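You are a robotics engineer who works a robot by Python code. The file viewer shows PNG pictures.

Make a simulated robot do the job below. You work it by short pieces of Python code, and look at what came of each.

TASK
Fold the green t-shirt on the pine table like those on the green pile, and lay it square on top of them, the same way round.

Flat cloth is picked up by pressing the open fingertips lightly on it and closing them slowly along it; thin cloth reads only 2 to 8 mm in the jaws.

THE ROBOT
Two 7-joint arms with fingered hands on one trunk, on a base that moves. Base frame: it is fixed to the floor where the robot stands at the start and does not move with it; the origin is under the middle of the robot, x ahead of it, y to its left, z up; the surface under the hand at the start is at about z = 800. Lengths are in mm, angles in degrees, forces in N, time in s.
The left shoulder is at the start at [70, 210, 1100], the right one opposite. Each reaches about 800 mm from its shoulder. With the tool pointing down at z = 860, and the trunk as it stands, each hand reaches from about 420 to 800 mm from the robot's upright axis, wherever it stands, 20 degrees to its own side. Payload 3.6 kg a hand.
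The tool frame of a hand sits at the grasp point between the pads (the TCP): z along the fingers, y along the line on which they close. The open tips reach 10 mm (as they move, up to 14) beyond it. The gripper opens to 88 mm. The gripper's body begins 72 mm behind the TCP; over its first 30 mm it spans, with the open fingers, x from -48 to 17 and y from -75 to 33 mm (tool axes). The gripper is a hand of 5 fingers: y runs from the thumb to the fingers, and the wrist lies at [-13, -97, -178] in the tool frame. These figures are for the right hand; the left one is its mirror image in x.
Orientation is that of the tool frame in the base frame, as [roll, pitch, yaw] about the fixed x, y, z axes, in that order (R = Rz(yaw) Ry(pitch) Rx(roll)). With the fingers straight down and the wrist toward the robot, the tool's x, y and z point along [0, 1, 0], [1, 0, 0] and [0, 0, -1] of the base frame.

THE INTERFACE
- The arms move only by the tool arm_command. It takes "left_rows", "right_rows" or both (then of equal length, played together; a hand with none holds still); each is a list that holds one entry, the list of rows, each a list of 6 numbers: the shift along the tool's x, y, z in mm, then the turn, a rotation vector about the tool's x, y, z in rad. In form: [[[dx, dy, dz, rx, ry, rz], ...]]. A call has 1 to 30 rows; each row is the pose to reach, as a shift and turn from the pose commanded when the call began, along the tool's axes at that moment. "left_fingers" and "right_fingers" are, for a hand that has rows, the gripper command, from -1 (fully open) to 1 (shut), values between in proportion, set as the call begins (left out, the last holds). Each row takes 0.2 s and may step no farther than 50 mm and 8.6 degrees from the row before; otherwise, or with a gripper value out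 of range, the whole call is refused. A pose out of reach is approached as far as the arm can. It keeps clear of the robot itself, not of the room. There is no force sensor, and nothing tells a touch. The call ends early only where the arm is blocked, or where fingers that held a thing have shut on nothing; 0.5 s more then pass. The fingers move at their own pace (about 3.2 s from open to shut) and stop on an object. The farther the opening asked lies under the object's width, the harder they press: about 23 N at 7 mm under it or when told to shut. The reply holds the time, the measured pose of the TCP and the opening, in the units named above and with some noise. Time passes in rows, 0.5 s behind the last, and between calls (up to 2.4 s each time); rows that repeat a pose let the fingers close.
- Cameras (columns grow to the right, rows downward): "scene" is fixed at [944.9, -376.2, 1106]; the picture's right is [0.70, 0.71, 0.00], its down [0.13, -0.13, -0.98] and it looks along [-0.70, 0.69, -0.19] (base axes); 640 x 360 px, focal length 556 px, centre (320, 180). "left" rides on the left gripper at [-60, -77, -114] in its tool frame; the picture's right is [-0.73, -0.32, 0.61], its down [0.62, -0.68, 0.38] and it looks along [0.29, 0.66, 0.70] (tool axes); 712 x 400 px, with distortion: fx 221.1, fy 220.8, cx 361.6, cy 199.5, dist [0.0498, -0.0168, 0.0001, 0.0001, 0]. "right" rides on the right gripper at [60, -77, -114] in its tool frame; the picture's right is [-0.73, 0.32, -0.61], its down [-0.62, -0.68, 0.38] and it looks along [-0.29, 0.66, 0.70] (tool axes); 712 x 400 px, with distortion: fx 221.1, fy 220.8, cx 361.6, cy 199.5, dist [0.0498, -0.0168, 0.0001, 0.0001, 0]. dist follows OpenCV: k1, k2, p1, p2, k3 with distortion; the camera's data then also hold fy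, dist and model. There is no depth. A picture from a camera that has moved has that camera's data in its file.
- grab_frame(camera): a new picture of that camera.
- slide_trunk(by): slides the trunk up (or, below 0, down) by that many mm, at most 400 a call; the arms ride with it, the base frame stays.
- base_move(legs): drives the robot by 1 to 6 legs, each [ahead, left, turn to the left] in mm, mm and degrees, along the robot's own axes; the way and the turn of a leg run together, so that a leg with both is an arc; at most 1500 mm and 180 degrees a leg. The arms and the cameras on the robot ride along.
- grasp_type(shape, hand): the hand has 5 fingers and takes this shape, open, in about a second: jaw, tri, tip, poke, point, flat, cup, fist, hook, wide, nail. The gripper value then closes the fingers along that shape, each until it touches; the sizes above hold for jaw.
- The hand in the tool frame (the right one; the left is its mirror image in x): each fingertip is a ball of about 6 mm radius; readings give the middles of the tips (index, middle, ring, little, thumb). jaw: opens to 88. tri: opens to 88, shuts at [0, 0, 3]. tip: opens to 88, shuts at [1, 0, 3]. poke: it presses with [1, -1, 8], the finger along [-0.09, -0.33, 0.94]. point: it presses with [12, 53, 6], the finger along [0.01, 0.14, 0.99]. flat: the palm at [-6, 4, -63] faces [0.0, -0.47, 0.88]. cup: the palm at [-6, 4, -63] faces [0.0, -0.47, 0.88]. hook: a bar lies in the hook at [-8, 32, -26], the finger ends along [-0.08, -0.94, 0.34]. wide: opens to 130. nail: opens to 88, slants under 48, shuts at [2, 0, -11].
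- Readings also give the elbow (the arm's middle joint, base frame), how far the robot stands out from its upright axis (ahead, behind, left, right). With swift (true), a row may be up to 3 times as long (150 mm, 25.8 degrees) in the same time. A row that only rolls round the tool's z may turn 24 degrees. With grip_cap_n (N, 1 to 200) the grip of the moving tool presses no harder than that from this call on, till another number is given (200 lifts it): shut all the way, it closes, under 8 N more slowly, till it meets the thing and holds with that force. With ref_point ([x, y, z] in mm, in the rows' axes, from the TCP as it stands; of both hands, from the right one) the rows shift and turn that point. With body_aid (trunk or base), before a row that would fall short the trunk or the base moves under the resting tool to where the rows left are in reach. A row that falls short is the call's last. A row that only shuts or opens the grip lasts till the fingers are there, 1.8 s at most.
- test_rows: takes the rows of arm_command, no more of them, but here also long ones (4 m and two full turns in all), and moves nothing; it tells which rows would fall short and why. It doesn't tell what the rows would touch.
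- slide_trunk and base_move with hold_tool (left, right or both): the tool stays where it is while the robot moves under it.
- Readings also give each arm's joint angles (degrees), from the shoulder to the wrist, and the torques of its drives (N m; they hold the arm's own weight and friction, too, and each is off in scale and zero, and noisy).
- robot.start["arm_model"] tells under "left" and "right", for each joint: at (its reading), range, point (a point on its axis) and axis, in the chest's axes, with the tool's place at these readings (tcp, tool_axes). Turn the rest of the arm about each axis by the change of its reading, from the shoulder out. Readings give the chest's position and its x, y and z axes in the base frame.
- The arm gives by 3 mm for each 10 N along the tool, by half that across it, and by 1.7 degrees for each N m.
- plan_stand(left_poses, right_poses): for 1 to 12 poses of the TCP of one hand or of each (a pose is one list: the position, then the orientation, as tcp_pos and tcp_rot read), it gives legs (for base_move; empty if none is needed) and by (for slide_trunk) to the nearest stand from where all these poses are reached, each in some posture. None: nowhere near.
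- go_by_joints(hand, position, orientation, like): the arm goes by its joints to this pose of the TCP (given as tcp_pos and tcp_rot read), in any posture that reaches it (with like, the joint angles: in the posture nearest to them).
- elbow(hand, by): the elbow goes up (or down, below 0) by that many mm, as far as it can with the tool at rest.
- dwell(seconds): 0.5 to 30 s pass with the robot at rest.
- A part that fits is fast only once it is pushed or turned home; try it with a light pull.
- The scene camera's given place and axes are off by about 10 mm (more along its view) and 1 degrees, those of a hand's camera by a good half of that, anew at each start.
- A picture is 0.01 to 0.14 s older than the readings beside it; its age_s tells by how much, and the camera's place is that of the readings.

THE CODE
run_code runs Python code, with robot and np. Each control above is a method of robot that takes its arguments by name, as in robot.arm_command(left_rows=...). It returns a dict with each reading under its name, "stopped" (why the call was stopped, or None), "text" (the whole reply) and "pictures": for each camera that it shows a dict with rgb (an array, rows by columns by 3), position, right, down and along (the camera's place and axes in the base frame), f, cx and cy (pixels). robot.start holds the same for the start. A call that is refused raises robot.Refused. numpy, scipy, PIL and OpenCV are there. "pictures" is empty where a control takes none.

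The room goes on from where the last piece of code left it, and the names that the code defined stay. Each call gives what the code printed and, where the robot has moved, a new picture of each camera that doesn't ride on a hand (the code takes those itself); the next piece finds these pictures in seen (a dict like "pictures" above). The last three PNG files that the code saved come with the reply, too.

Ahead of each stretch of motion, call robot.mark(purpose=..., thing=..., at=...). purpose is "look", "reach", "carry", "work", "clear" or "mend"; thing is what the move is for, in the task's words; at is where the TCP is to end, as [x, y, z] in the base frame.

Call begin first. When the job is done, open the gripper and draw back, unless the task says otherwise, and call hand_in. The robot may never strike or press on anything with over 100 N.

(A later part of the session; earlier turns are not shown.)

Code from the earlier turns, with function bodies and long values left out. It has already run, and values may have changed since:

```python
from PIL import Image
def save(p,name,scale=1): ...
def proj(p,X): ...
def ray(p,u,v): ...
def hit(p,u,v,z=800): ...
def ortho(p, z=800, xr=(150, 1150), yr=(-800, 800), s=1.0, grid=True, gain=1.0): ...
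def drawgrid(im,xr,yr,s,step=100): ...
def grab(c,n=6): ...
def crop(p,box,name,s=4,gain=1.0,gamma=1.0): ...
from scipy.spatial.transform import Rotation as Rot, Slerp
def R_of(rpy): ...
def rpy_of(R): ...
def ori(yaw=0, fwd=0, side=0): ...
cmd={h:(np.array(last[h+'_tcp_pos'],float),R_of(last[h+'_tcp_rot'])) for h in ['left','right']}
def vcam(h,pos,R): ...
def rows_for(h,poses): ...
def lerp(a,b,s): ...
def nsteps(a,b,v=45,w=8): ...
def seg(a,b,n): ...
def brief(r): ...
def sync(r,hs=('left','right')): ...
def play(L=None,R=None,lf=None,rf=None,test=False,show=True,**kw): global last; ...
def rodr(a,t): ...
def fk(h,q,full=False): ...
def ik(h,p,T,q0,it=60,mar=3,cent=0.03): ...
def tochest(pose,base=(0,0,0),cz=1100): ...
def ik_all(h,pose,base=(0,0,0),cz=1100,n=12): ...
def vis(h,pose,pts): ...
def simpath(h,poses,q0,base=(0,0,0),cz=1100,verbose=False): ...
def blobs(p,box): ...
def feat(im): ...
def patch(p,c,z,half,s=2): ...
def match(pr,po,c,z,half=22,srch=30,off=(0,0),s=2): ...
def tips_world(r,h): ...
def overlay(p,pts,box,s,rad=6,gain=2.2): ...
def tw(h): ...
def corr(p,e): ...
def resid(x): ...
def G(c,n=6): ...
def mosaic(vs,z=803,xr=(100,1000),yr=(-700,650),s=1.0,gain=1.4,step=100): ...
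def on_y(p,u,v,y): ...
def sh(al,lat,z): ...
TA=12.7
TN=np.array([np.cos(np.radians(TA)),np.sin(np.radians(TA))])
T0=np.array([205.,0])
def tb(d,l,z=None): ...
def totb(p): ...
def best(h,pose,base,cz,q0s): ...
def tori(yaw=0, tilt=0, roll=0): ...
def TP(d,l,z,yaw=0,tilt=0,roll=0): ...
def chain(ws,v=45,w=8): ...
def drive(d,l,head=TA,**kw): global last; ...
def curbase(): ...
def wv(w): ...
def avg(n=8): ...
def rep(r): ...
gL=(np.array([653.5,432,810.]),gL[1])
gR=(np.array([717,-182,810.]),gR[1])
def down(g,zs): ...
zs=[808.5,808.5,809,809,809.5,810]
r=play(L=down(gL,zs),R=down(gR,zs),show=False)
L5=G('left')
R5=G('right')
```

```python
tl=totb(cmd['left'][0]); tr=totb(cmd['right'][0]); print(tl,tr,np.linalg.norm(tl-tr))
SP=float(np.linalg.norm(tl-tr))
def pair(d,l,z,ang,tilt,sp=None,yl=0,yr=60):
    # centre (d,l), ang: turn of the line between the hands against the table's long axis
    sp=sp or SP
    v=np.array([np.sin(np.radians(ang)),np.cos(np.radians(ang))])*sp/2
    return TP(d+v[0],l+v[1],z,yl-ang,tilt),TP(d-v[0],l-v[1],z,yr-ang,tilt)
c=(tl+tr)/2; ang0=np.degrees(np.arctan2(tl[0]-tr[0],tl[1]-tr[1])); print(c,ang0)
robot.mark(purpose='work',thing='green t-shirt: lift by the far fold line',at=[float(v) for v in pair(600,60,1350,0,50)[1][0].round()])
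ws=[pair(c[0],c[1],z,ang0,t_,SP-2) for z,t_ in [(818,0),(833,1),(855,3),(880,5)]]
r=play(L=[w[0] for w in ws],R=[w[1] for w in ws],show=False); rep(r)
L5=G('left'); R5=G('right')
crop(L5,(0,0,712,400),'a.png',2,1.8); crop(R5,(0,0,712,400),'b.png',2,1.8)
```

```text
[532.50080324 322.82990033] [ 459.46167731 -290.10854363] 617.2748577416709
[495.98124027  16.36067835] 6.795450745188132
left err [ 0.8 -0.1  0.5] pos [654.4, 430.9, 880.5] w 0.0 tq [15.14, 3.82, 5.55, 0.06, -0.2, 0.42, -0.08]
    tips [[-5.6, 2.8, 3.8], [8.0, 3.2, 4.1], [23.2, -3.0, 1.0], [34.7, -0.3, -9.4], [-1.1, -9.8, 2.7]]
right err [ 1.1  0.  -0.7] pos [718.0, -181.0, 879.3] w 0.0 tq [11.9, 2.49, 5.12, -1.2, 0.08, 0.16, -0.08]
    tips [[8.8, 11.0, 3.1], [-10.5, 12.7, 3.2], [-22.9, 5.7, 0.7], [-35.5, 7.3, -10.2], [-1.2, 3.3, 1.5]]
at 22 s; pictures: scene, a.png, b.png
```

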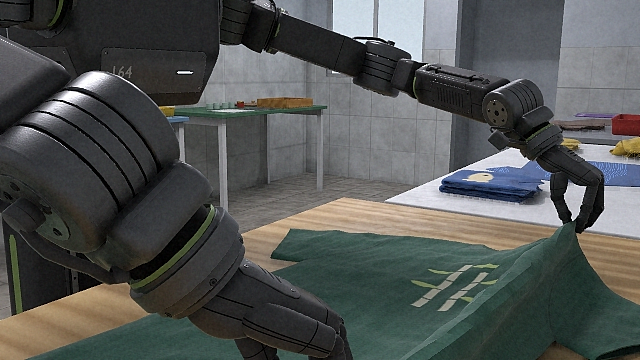

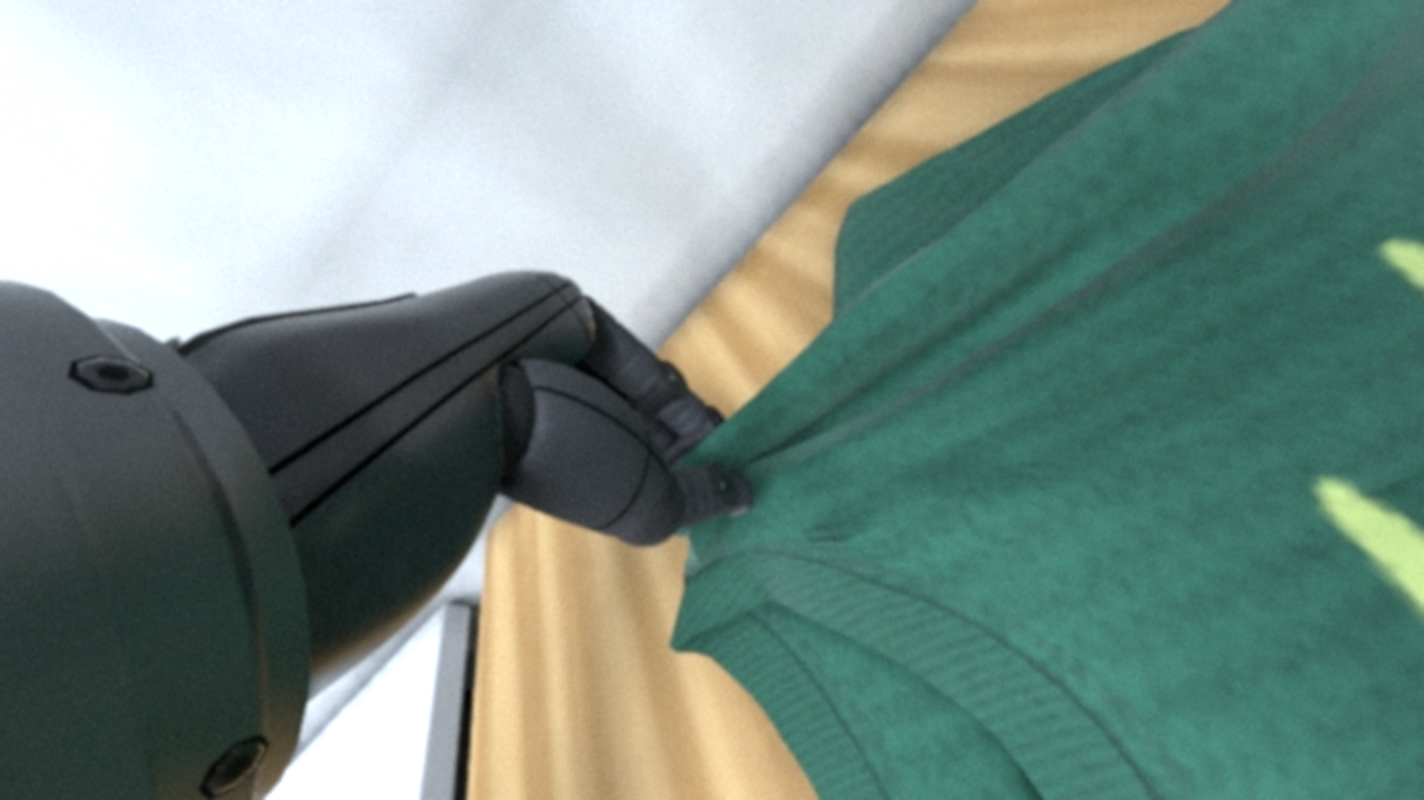

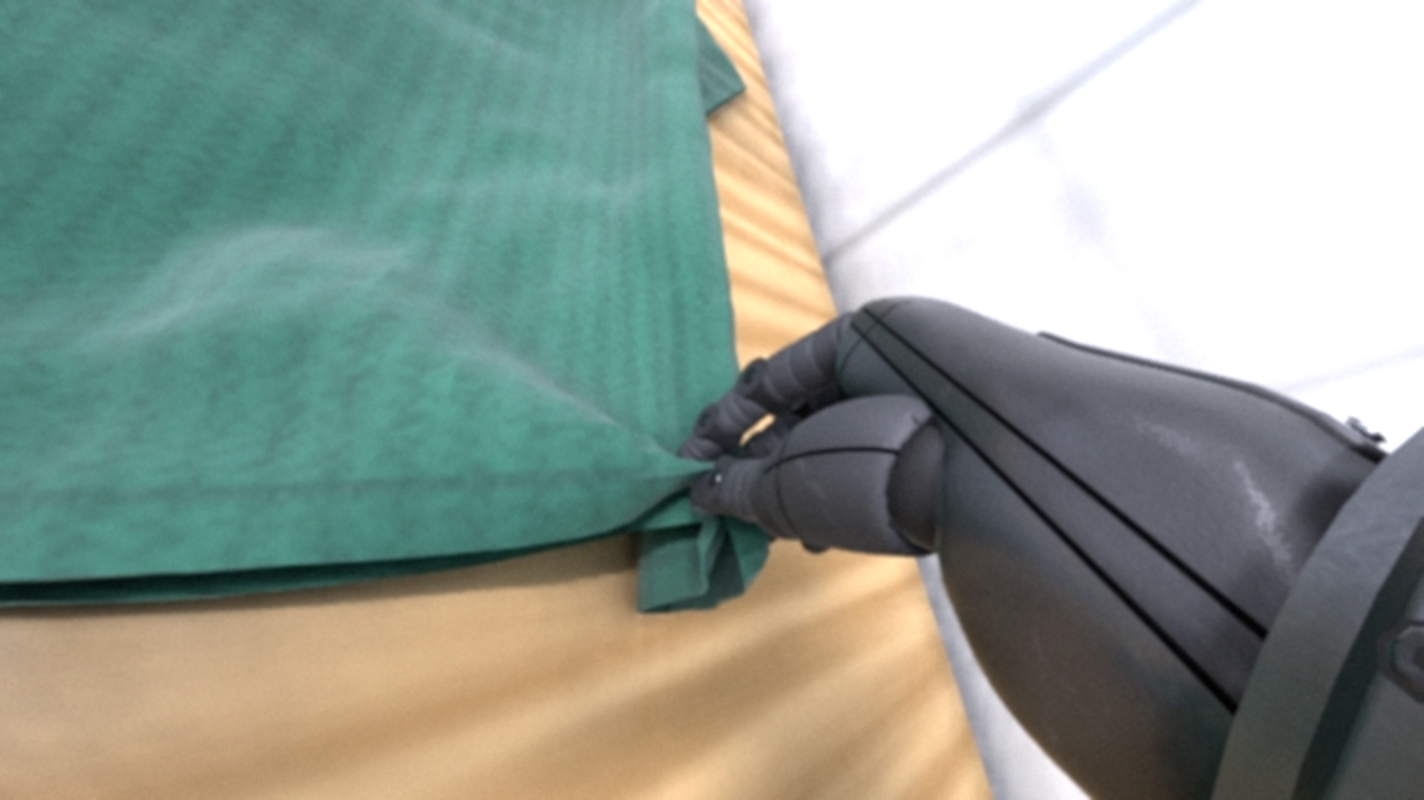

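```python
def pchain(ws,v=45,w=8):
    L=[];R=[]
    for a,b in zip(ws[:-1],ws[1:]):
        n=max(nsteps(a[0],b[0],v,w),nsteps(a[1],b[1],v,w)); L+=seg(a[0],b[0],n); R+=seg(a[1],b[1],n)
    return L,R
def now(): return (cmd['left'],cmd['right'])
def go(ws,v=40,w=7,check=True,**kw):
    L,R=pchain([now()]+ws,v,w)
    if check:
        t=robot.test_rows(left_rows=[rows_for('left',L)],right_rows=[rows_for('right',R)])
        if 'every row is in reach' not in t['text']:
            print(t['text']); return None
    return play(L=L,R=R,**kw)
r=go([pair(496,20,950,6.5,10,SP+8),pair(500,30,1080,5,25,SP+10)],v=36); rep(r)
L5=G('left'); R5=G('right')
crop(L5,(0,0,712,400),'a.png',2,1.8); crop(R5,(0,0,712,400),'b.png',2,1.8)
```

```text
t 23.8 stopped None
  left [643.7, 450.2, 1080.4] [155.2, -2.0, 98.0] w 0.0 q [73.3, 59.3, -66.7, 94.0, 46.1, -46.6, 38.8] elbow [197.0, 506.0, 1160.0]
  right [728.9, -171.0, 1078.9] [165.2, 20.0, 155.0] w 0.0 q [100.2, 66.6, -99.7, 88.1, 115.6, -38.3, -51.7] elbow [373.0, -419.0, 1222.0]
  base [57.8, 1.9, 12.5] chest [61.1, 3.6, 1200.7]
left err [-0.4  0.2  0.4] pos [643.7, 450.2, 1080.4] w 0.0 tq [13.19, 4.36, 6.88, -0.44, -0.7, 0.31, -0.08]
    tips [[-5.1, 4.4, 4.3], [10.4, 1.7, 3.7], [23.2, -3.0, 1.0], [34.7, -0.3, -9.4], [-0.4, -9.0, 2.1]]
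right err [ 0.7  0.6 -1.1] pos [728.9, -171.0, 1078.9] w 0.0 tq [11.21, -0.84, 6.24, -1.55, -0.15, 0.38, -0.12]
    tips [[8.8, 11.0, 3.1], [-10.2, 13.4, 4.4], [-22.9, 5.7, 0.7], [-35.5, 7.3, -10.2], [-0.6, 5.8, 0.5]]
at 24 s; pictures: scene, a.png, b.png
```

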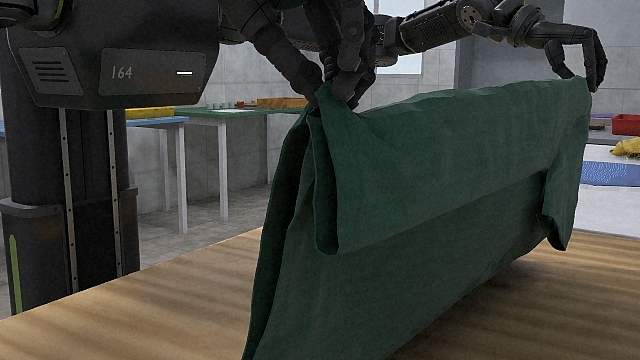

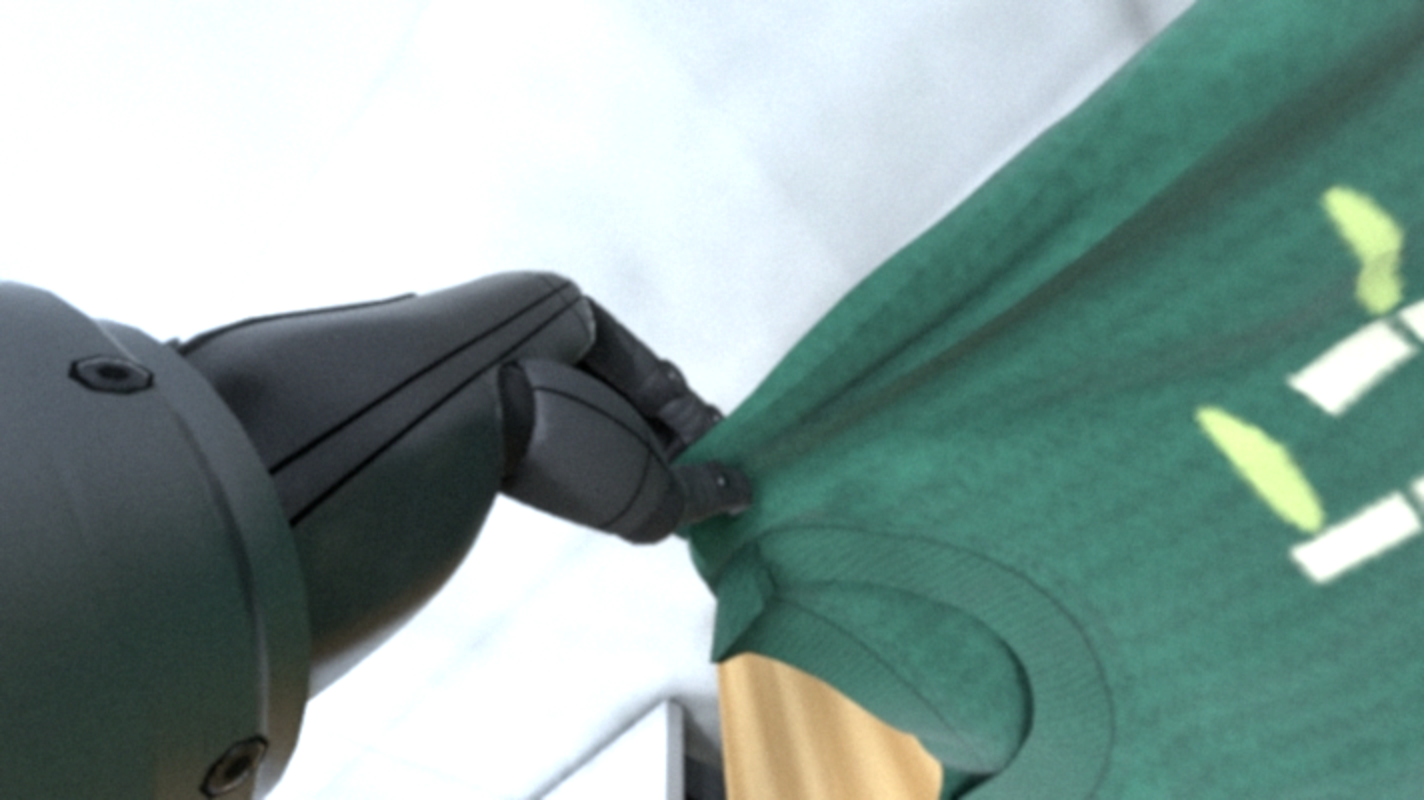

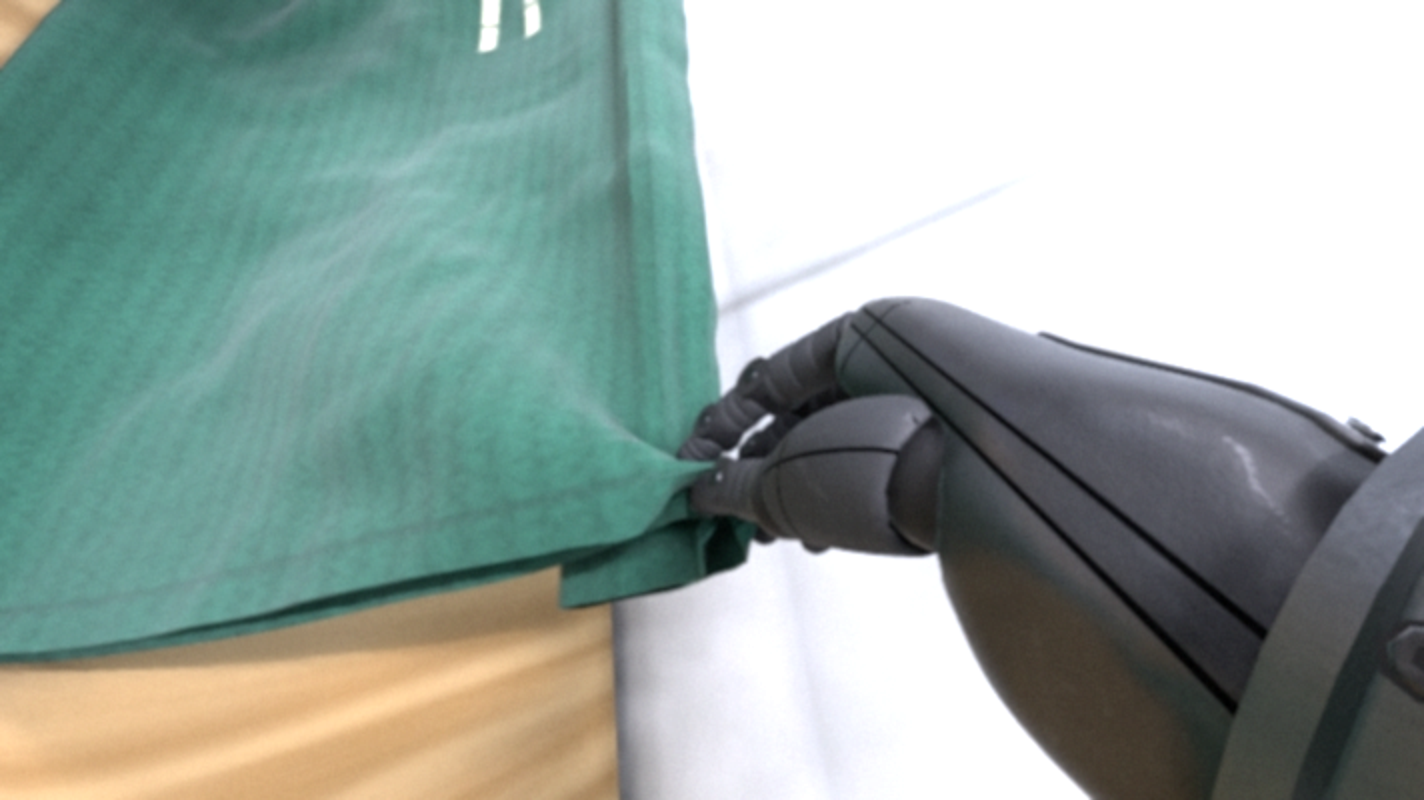

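```python
SP2=SP+10
r=go([pair(530,50,1220,2.5,40,SP2),pair(585,70,1345,0,50,SP2)],v=36); rep(r)
L5=G('left'); R5=G('right')
crop(L5,(0,0,712,400),'a.png',2,1.5); crop(R5,(0,0,712,400),'b.png',2,1.5)
```

```text
t 27.1 stopped None
  left [690.6, 503.3, 1345.4] [130.1, 0.1, 102.2] w 0.0 q [92.8, 49.5, -56.7, 73.5, 47.9, -42.4, 26.7] elbow [245.0, 483.0, 1228.0]
  right [830.8, -107.1, 1345.4] [149.4, 41.5, 151.2] w 0.0 q [112.1, 39.1, -82.6, 47.8, 119.2, -49.5, -72.0] elbow [439.0, -303.0, 1301.0]
  base [57.8, 1.9, 12.5] chest [61.7, 4.3, 1200.7]
left err [-0.7  0.4  0.4] pos [690.6, 503.3, 1345.4] w 0.0 tq [14.69, 1.61, 5.66, 0.24, -0.65, 0.57, -0.03]
    tips [[-5.1, 4.4, 4.3], [10.6, 3.0, 3.8], [23.2, -3.0, 1.0], [34.7, -0.3, -9.4], [-0.4, -9.0, 2.1]]
right err [1.5 2.  0.4] pos [830.8, -107.1, 1345.4] w 0.0 tq [13.82, -0.65, 4.3, -0.9, -0.24, 0.8, -0.13]
    tips [[8.8, 11.0, 3.1], [-10.2, 13.4, 4.4], [-22.9, 5.7, 0.7], [-35.5, 7.3, -10.2], [-0.6, 5.8, 0.5]]
at 27 s; pictures: scene, a.png, b.png
```

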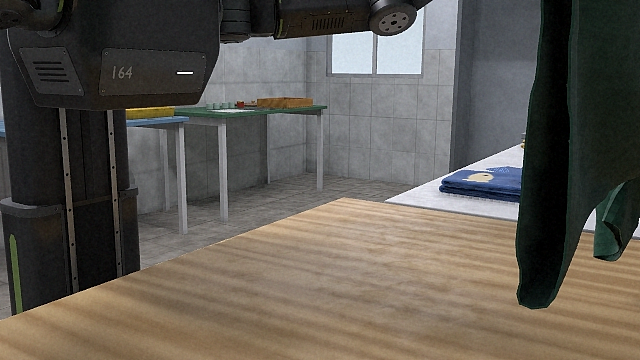

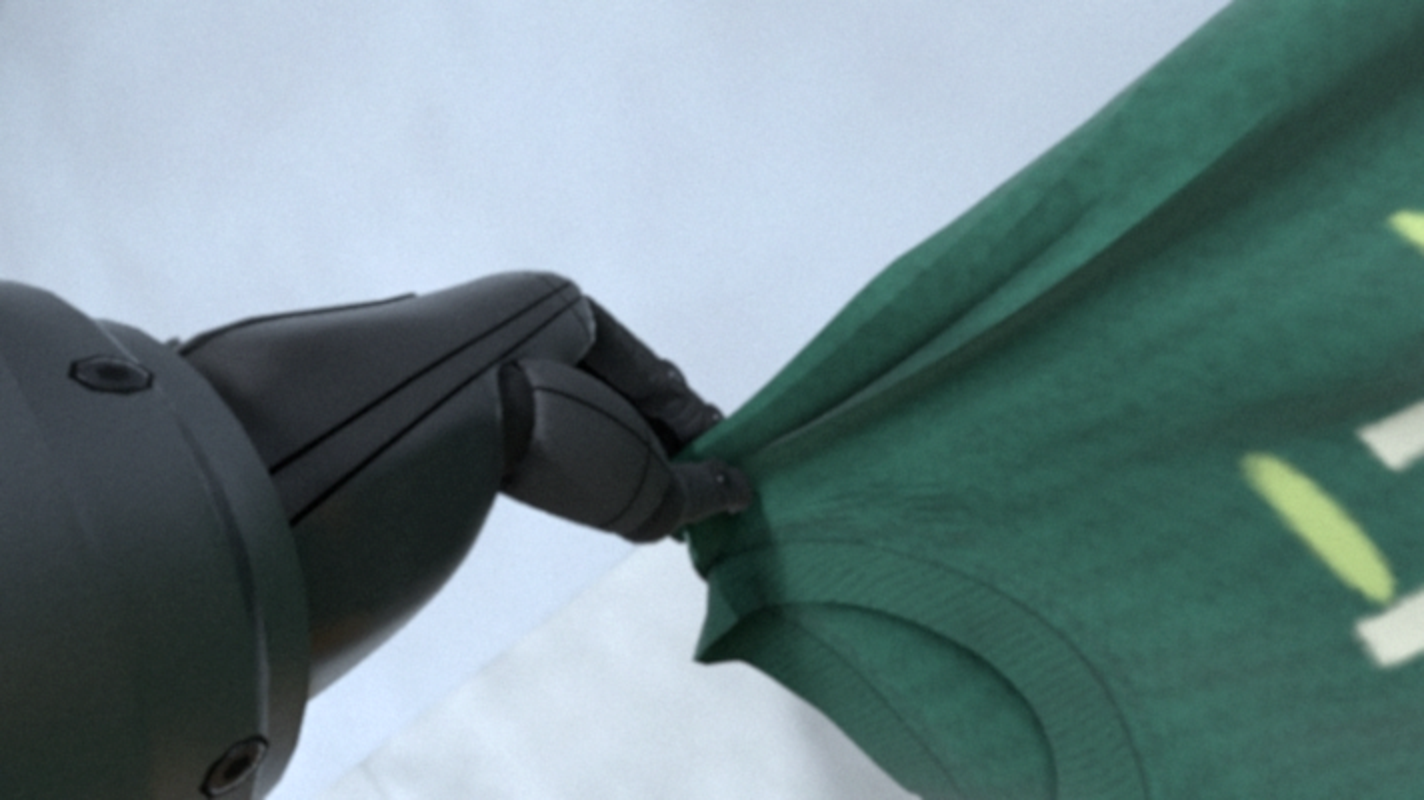

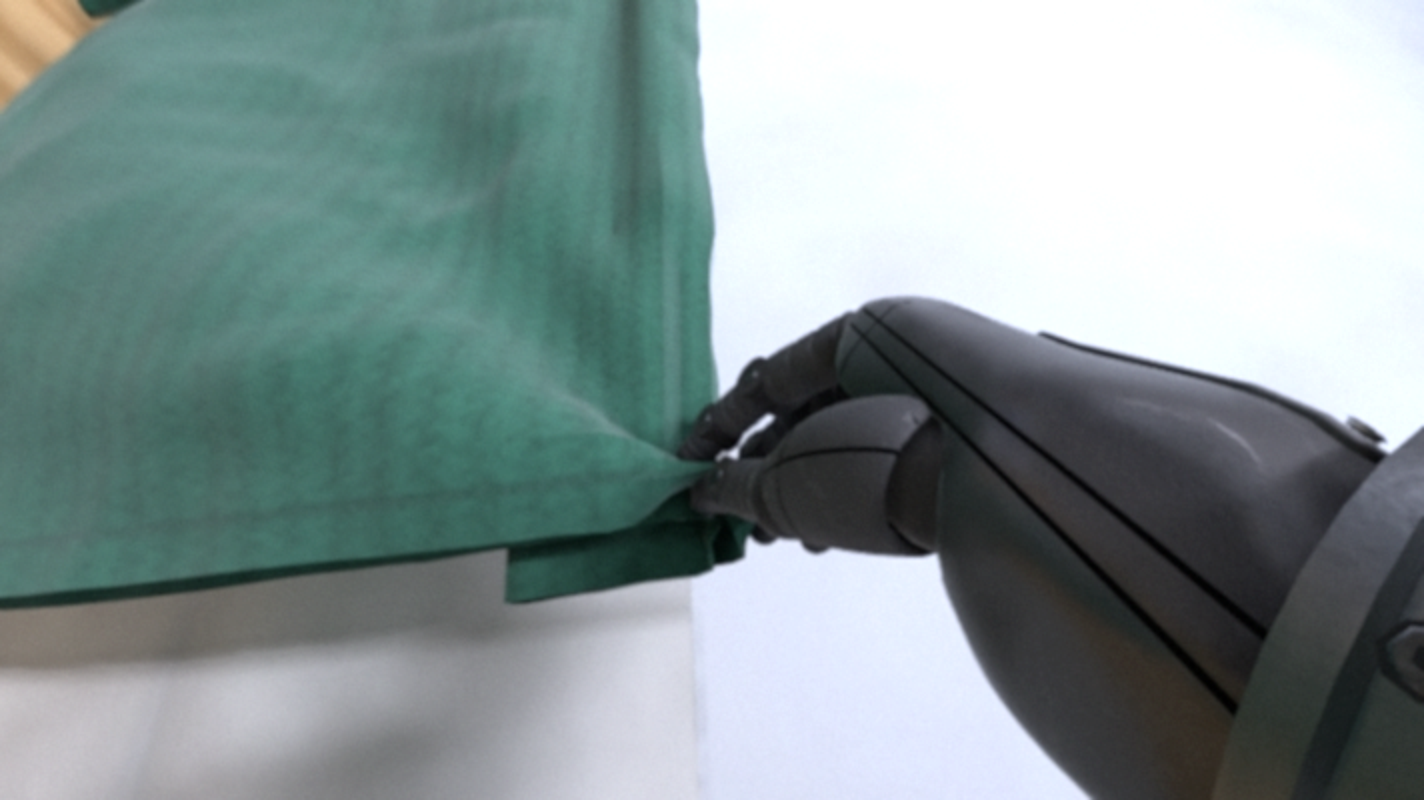

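```python
S2=G('scene',4)
def on_d(p,u,v,d):
    rr=ray(p,u,v); t=(d-(p['position'][:2]-T0)@TN)/(rr[:2]@TN); X=p['position']+t*rr; return np.r_[totb(X),X[2]]
for d in (570,585,600): print(d,on_d(S2,535,308,d).round(),on_d(S2,610,262,d).round())
crop(S2,(480,120,640,330),'a.png',4,2.0)
ws=[pair(575,70,1315,0,50,SP2),pair(520,70,1265,0,48,SP2),pair(430,70,1180,0,42,SP2),pair(300,70,1055,0,32,SP2)]
L,R=pchain([now()]+ws,30); print(len(L)); play(L=L,R=R,test=True)
```

```text
570 [ 570. -116.  924.] [570. 519. 776.]
585 [ 585. -199.  958.] [585. 314. 839.]
600 [ 600. -281.  993.] [600. 109. 902.]
17
every row is in reach
left fingertips at the last pose, as now bent (base frame): [[419.0, 437.0, 1054.0], [415.0, 452.0, 1053.0], [407.0, 463.0, 1053.0], [400.0, 474.0, 1063.0], [407.0, 438.0, 1048.0]]
right fingertips at the last pose, as now bent (base frame): [[549.0, -158.0, 1051.0], [566.0, -162.0, 1059.0], [573.0, -173.0, 1067.0], [579.0, -177.0, 1081.0], [555.0, -167.0, 1055.0]]
at 30 s; pictures: scene, a.png
```

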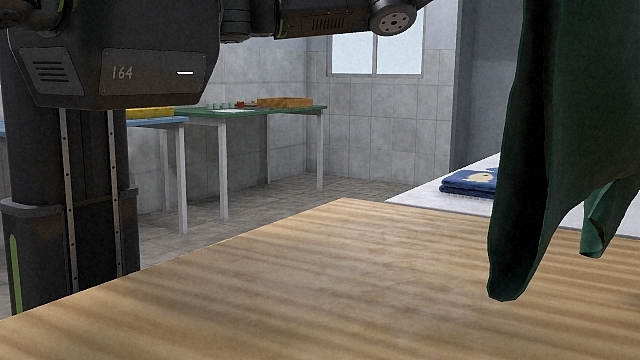

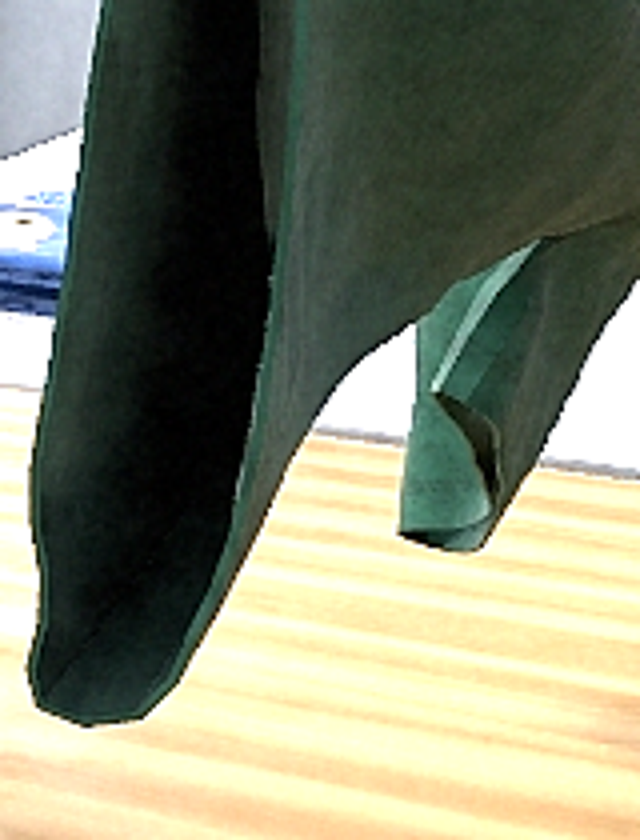

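```python
robot.mark(purpose='work',thing='green t-shirt: lay face down with the first side folded in',at=[float(v) for v in pair(52,70,816,0,28,SP2)[1][0].round()])
ws=[pair(582,70,1298,0,50,SP2),pair(520,70,1243,0,47,SP2),pair(430,70,1160,0,42,SP2),pair(300,70,1040,0,32,SP2)]
r=go(ws,v=28); rep(r)
for dd in (-280,-320,-360):
    base=(*tb(dd,45),TA)
    for i,h in enumerate(['left','right']):
        w,Q=simpath(h,chain([pair(300,70,1040,0,32,SP2)[i],pair(52,70,816,0,28,SP2)[i]]),r[h+'_joint angles'],base,1200); print(dd,h,round(w,1),Q[-1].round())
```

```text
t 33.7 stopped None
  left [414.2, 441.6, 1040.3] [147.5, 0.2, 102.8] w 0.0 q [55.6, 104.4, -75.4, 141.0, 0.3, -37.2, 93.6] elbow [-22.0, 512.0, 1234.0]
  right [553.8, -171.0, 1039.8] [162.8, 27.7, 158.3] w 0.0 q [96.5, 95.6, -102.6, 132.3, 85.9, -27.1, -33.5] elbow [237.0, -488.0, 1194.0]
  base [57.8, 1.9, 12.5] chest [59.0, 3.5, 1200.5]
left err [0.9 1.4 0.3] pos [414.2, 441.6, 1040.3] w 0.0 tq [3.13, 6.81, 5.42, -0.98, -0.38, -0.49, -0.07]
    tips [[-5.1, 4.4, 4.3], [10.6, 3.0, 3.8], [23.2, -3.0, 1.0], [34.7, -0.3, -9.4], [-0.4, -9.0, 2.1]]
right err [ 2.6  0.7 -0.2] pos [553.8, -171.0, 1039.8] w 0.0 tq [4.03, -0.24, 5.3, -0.72, -0.24, 0.33, -0.1]
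    tips [[8.8, 11.0, 3.1], [-10.2, 13.4, 4.4], [-22.9, 5.7, 0.7], [-35.5, 7.3, -10.2], [-0.6, 5.8, 0.5]]
-280 left 0.0 [ 17.  87. -88. 126. -58. -57. 131.]
-280 right 0.1 [  75.   90. -134.  124.  -85.  -15.  111.]
-320 left 0.0 [ 15.  84. -78. 123. -52. -52. 127.]
-320 right 0.0 [-29.  79. -18. 120.  24.  -1.   0.]
-360 left 0.0 [ 13.  80. -69. 119. -45. -46. 121.]
-360 right 0.0 [  7.  80. -50. 114.  64.  -2. -35.]
at 34 s; pictures: scene
```

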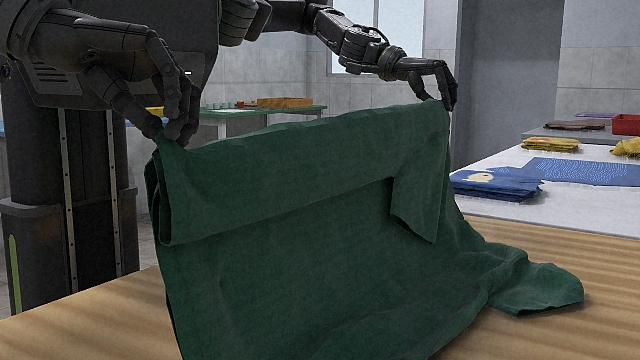

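```python
keep=dict(cmd)
r=drive(-350,50,hold_tool='both')
print([ (cmd[h][0]-keep[h][0]).round(1) for h in cmd])
ws=[pair(190,70,925,0,28,SP2),pair(110,70,848,0,28,SP2),pair(58,70,820,0,28,SP2)]
r=go(ws,v=25)
if r:
    rep(r)
    L5=G('left'); R5=G('right')
    crop(L5,(0,0,712,400),'a.png',2,1.5); crop(R5,(0,0,712,400),'b.png',2,1.5)
```

```text
t 40.1 stopped None
  left [412.1, 439.1, 1039.0] [147.8, 0.2, 102.7] w 0.0 q [63.9, 65.7, -67.6, 100.6, 24.4, -38.2, 61.3] elbow [-50.0, 485.0, 1144.0]
  right [549.9, -172.8, 1038.9] [162.8, 27.5, 158.4] w 0.0 q [92.8, 61.4, -99.2, 83.6, 120.5, -28.4, -66.2] elbow [188.0, -429.0, 1204.0]
  base [-148.9, -26.8, 12.7] chest [-146.5, -27.0, 1199.9]
  base in table frame [-351.1   51.7]
[array([-1.2, -1.1, -1. ]), array([-1.3, -1.1, -1.1])]
t 43.9 stopped None
  left [177.3, 386.0, 820.0] [151.7, -0.1, 102.8] w 0.0 q [14.7, 80.8, -71.0, 121.3, -44.9, -48.3, 120.2] elbow [-165.0, 490.0, 1128.0]
  right [314.8, -224.4, 820.1] [165.0, 24.1, 159.3] w 0.0 q [6.9, 81.7, -51.1, 115.1, 107.3, 0.2, -77.4] elbow [55.0, -505.0, 1136.0]
  base [-148.8, -26.7, 12.7] chest [-148.7, -27.6, 1199.4]
left err [ 0.1 -1.   0. ] pos [177.3, 386.0, 820.0] w 0.0 tq [4.44, 9.54, 3.68, 1.4, -0.23, -0.62, -0.1]
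    tips [[-5.1, 4.4, 4.3], [10.6, 3.0, 3.8], [23.2, -3.0, 1.0], [34.7, -0.3, -9.4], [-0.4, -9.0, 2.1]]
right err [-0.3  0.5  0.1] pos [314.8, -224.4, 820.1] w 0.0 tq [3.64, 10.83, 3.85, 1.29, -0.14, 0.32, -0.04]
    tips [[8.8, 11.0, 3.1], [-10.2, 13.4, 4.4], [-22.9, 5.7, 0.7], [-35.5, 7.3, -10.2], [-0.6, 5.8, 0.5]]
at 44 s; pictures: scene, a.png, b.png
```

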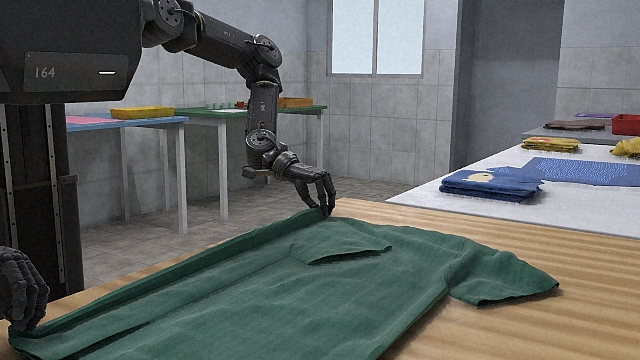

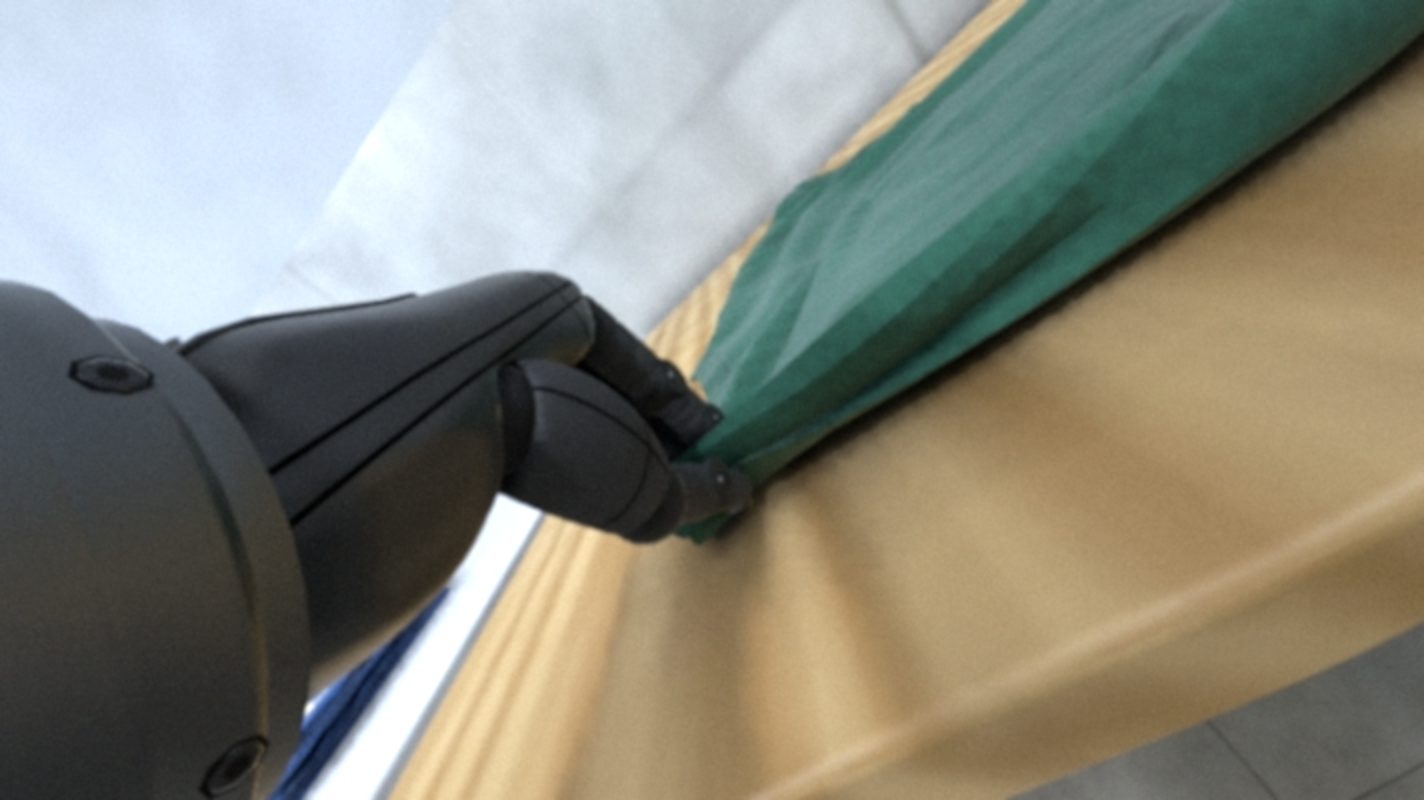

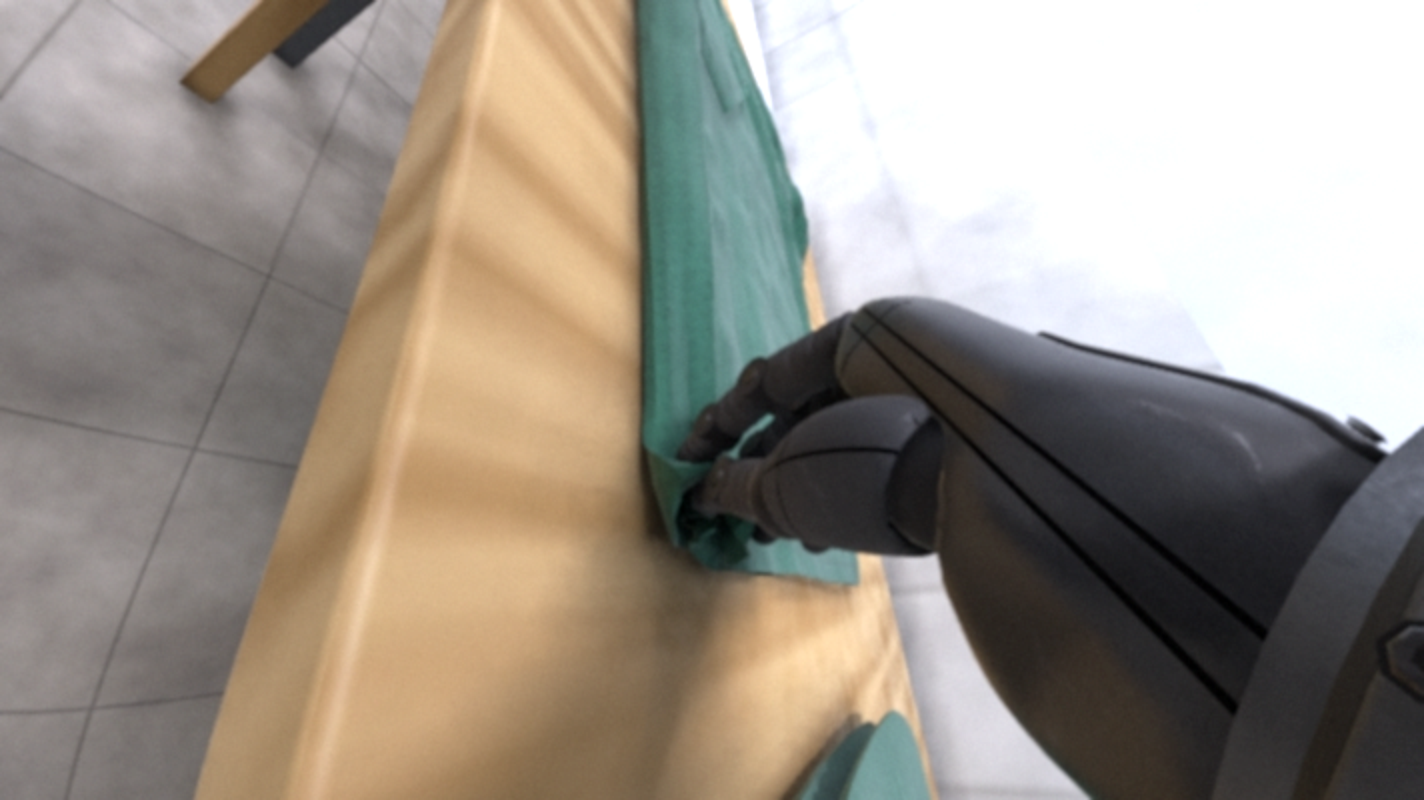

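```python
robot.mark(purpose='clear',thing='green t-shirt',at=[float(v) for v in pair(40,70,900,0,20,SP2)[1][0].round()])
ws=[pair(58-dx,70,z,0,t_,SP2+e_) for dx,z,t_,e_ in [(1,820,28,0),(2,821,28,0),(3,822,28,0),(4,823,28,0),(5,825,28,0),(7,830,27,2),(11,842,26,6),(16,865,23,12),(18,900,20,16)]]
r=play(L=[w[0] for w in ws],R=[w[1] for w in ws],lf=wv(45),rf=wv(45))
L5=G('left'); R5=G('right')
crop(L5,(0,0,712,400),'a.png',2,1.5); crop(R5,(0,0,712,400),'b.png',2,1.5)
```

```text
t 47.1 stopped None
  left [158.0, 390.7, 899.9] [159.8, 0.1, 102.7] w 45.4 q [22.7, 96.3, -69.1, 135.8, -20.6, -42.4, 107.9] elbow [-189.0, 495.0, 1214.0]
  right [299.9, -237.0, 899.5] [169.6, 17.1, 161.1] w 44.8 q [42.1, 94.3, -76.2, 125.2, 97.3, -12.5, -52.6] elbow [40.0, -517.0, 1204.0]
  base [-148.8, -26.8, 12.7] chest [-148.9, -27.7, 1203.3]
at 47 s; pictures: scene, a.png, b.png
```

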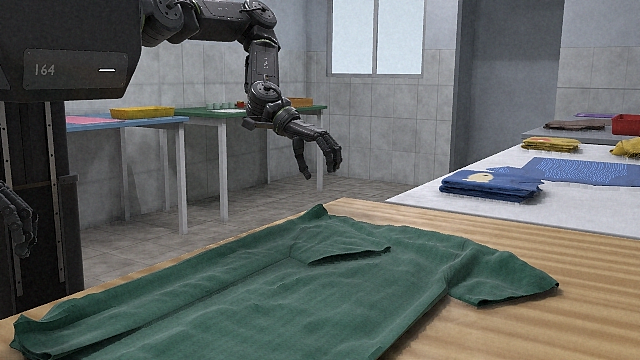

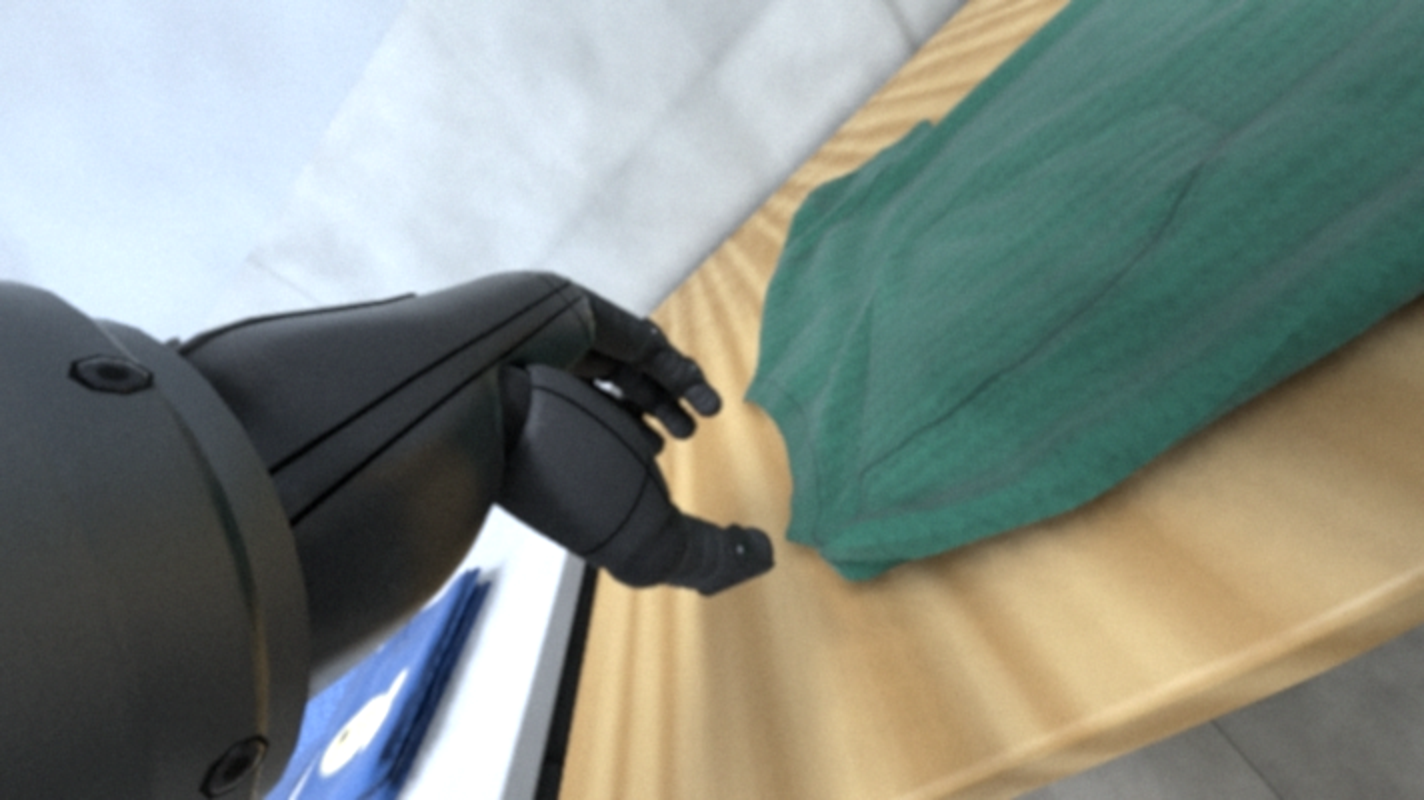

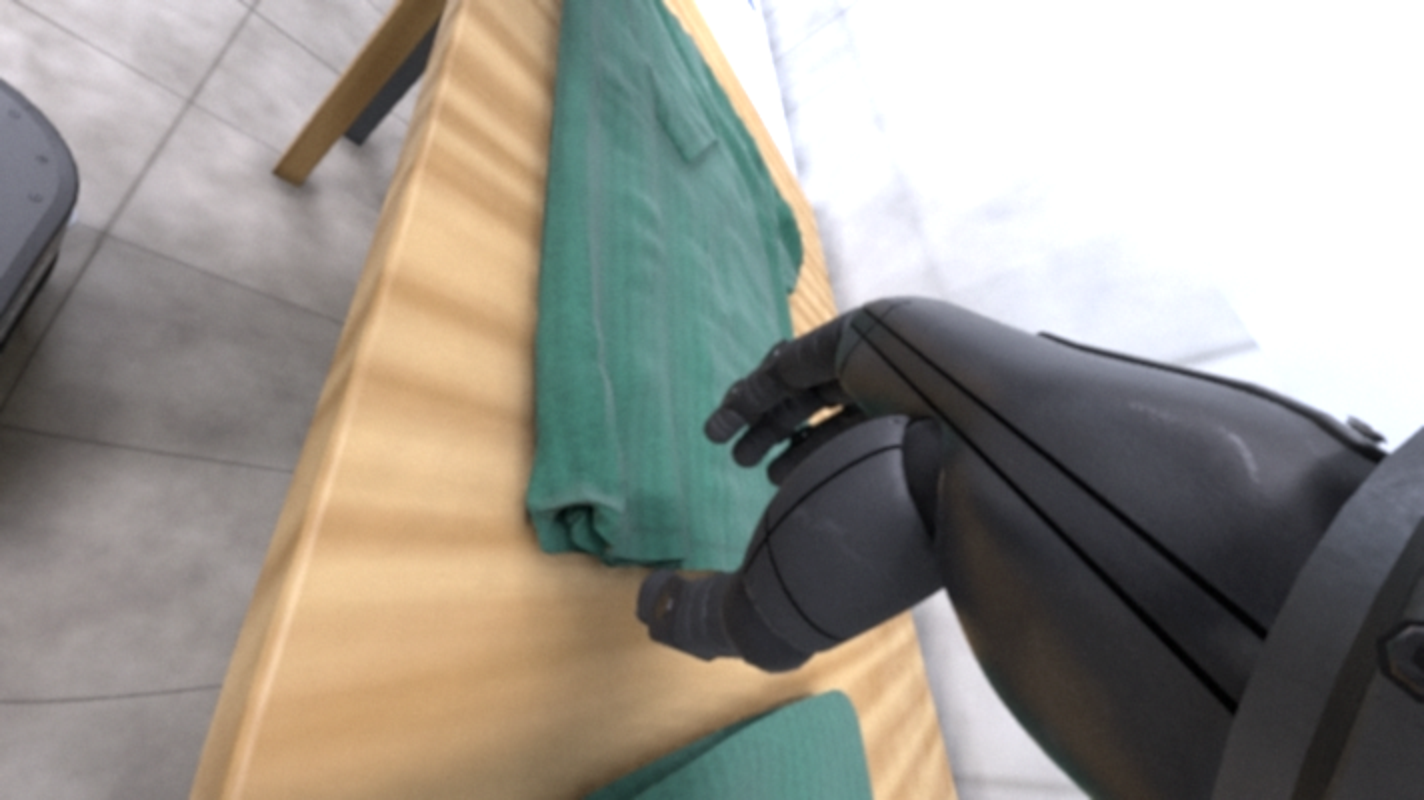

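```python
def totab(p):
    q=dict(p); Rz=Rot.from_euler('z',-TA,degrees=True)
    q['position']=Rz.apply(p['position']-np.r_[T0,0])
    for k in ['right','down','along']: q[k]=Rz.apply(p[k])
    return q
def tmos(vs,z=806,dr=(-30,720),lr=(-720,600),s=1.1,gain=1.5,step=50):
    return mosaic([(v['cam'],totab(v)) for v in vs],z,dr,lr,s,gain,step)
S3=G('scene',8)
Image.fromarray(tmos([S3],lr=(-400,600),s=1.4)).save('a.png')
crop(S3,(0,190,640,360),'b.png',2.4,1.8)
Image.fromarray(tmos([L5,R5],lr=(-400,600),s=1.4)).save('c.png')
```

```text
at 47 s; pictures: a.png, b.png, c.png
```

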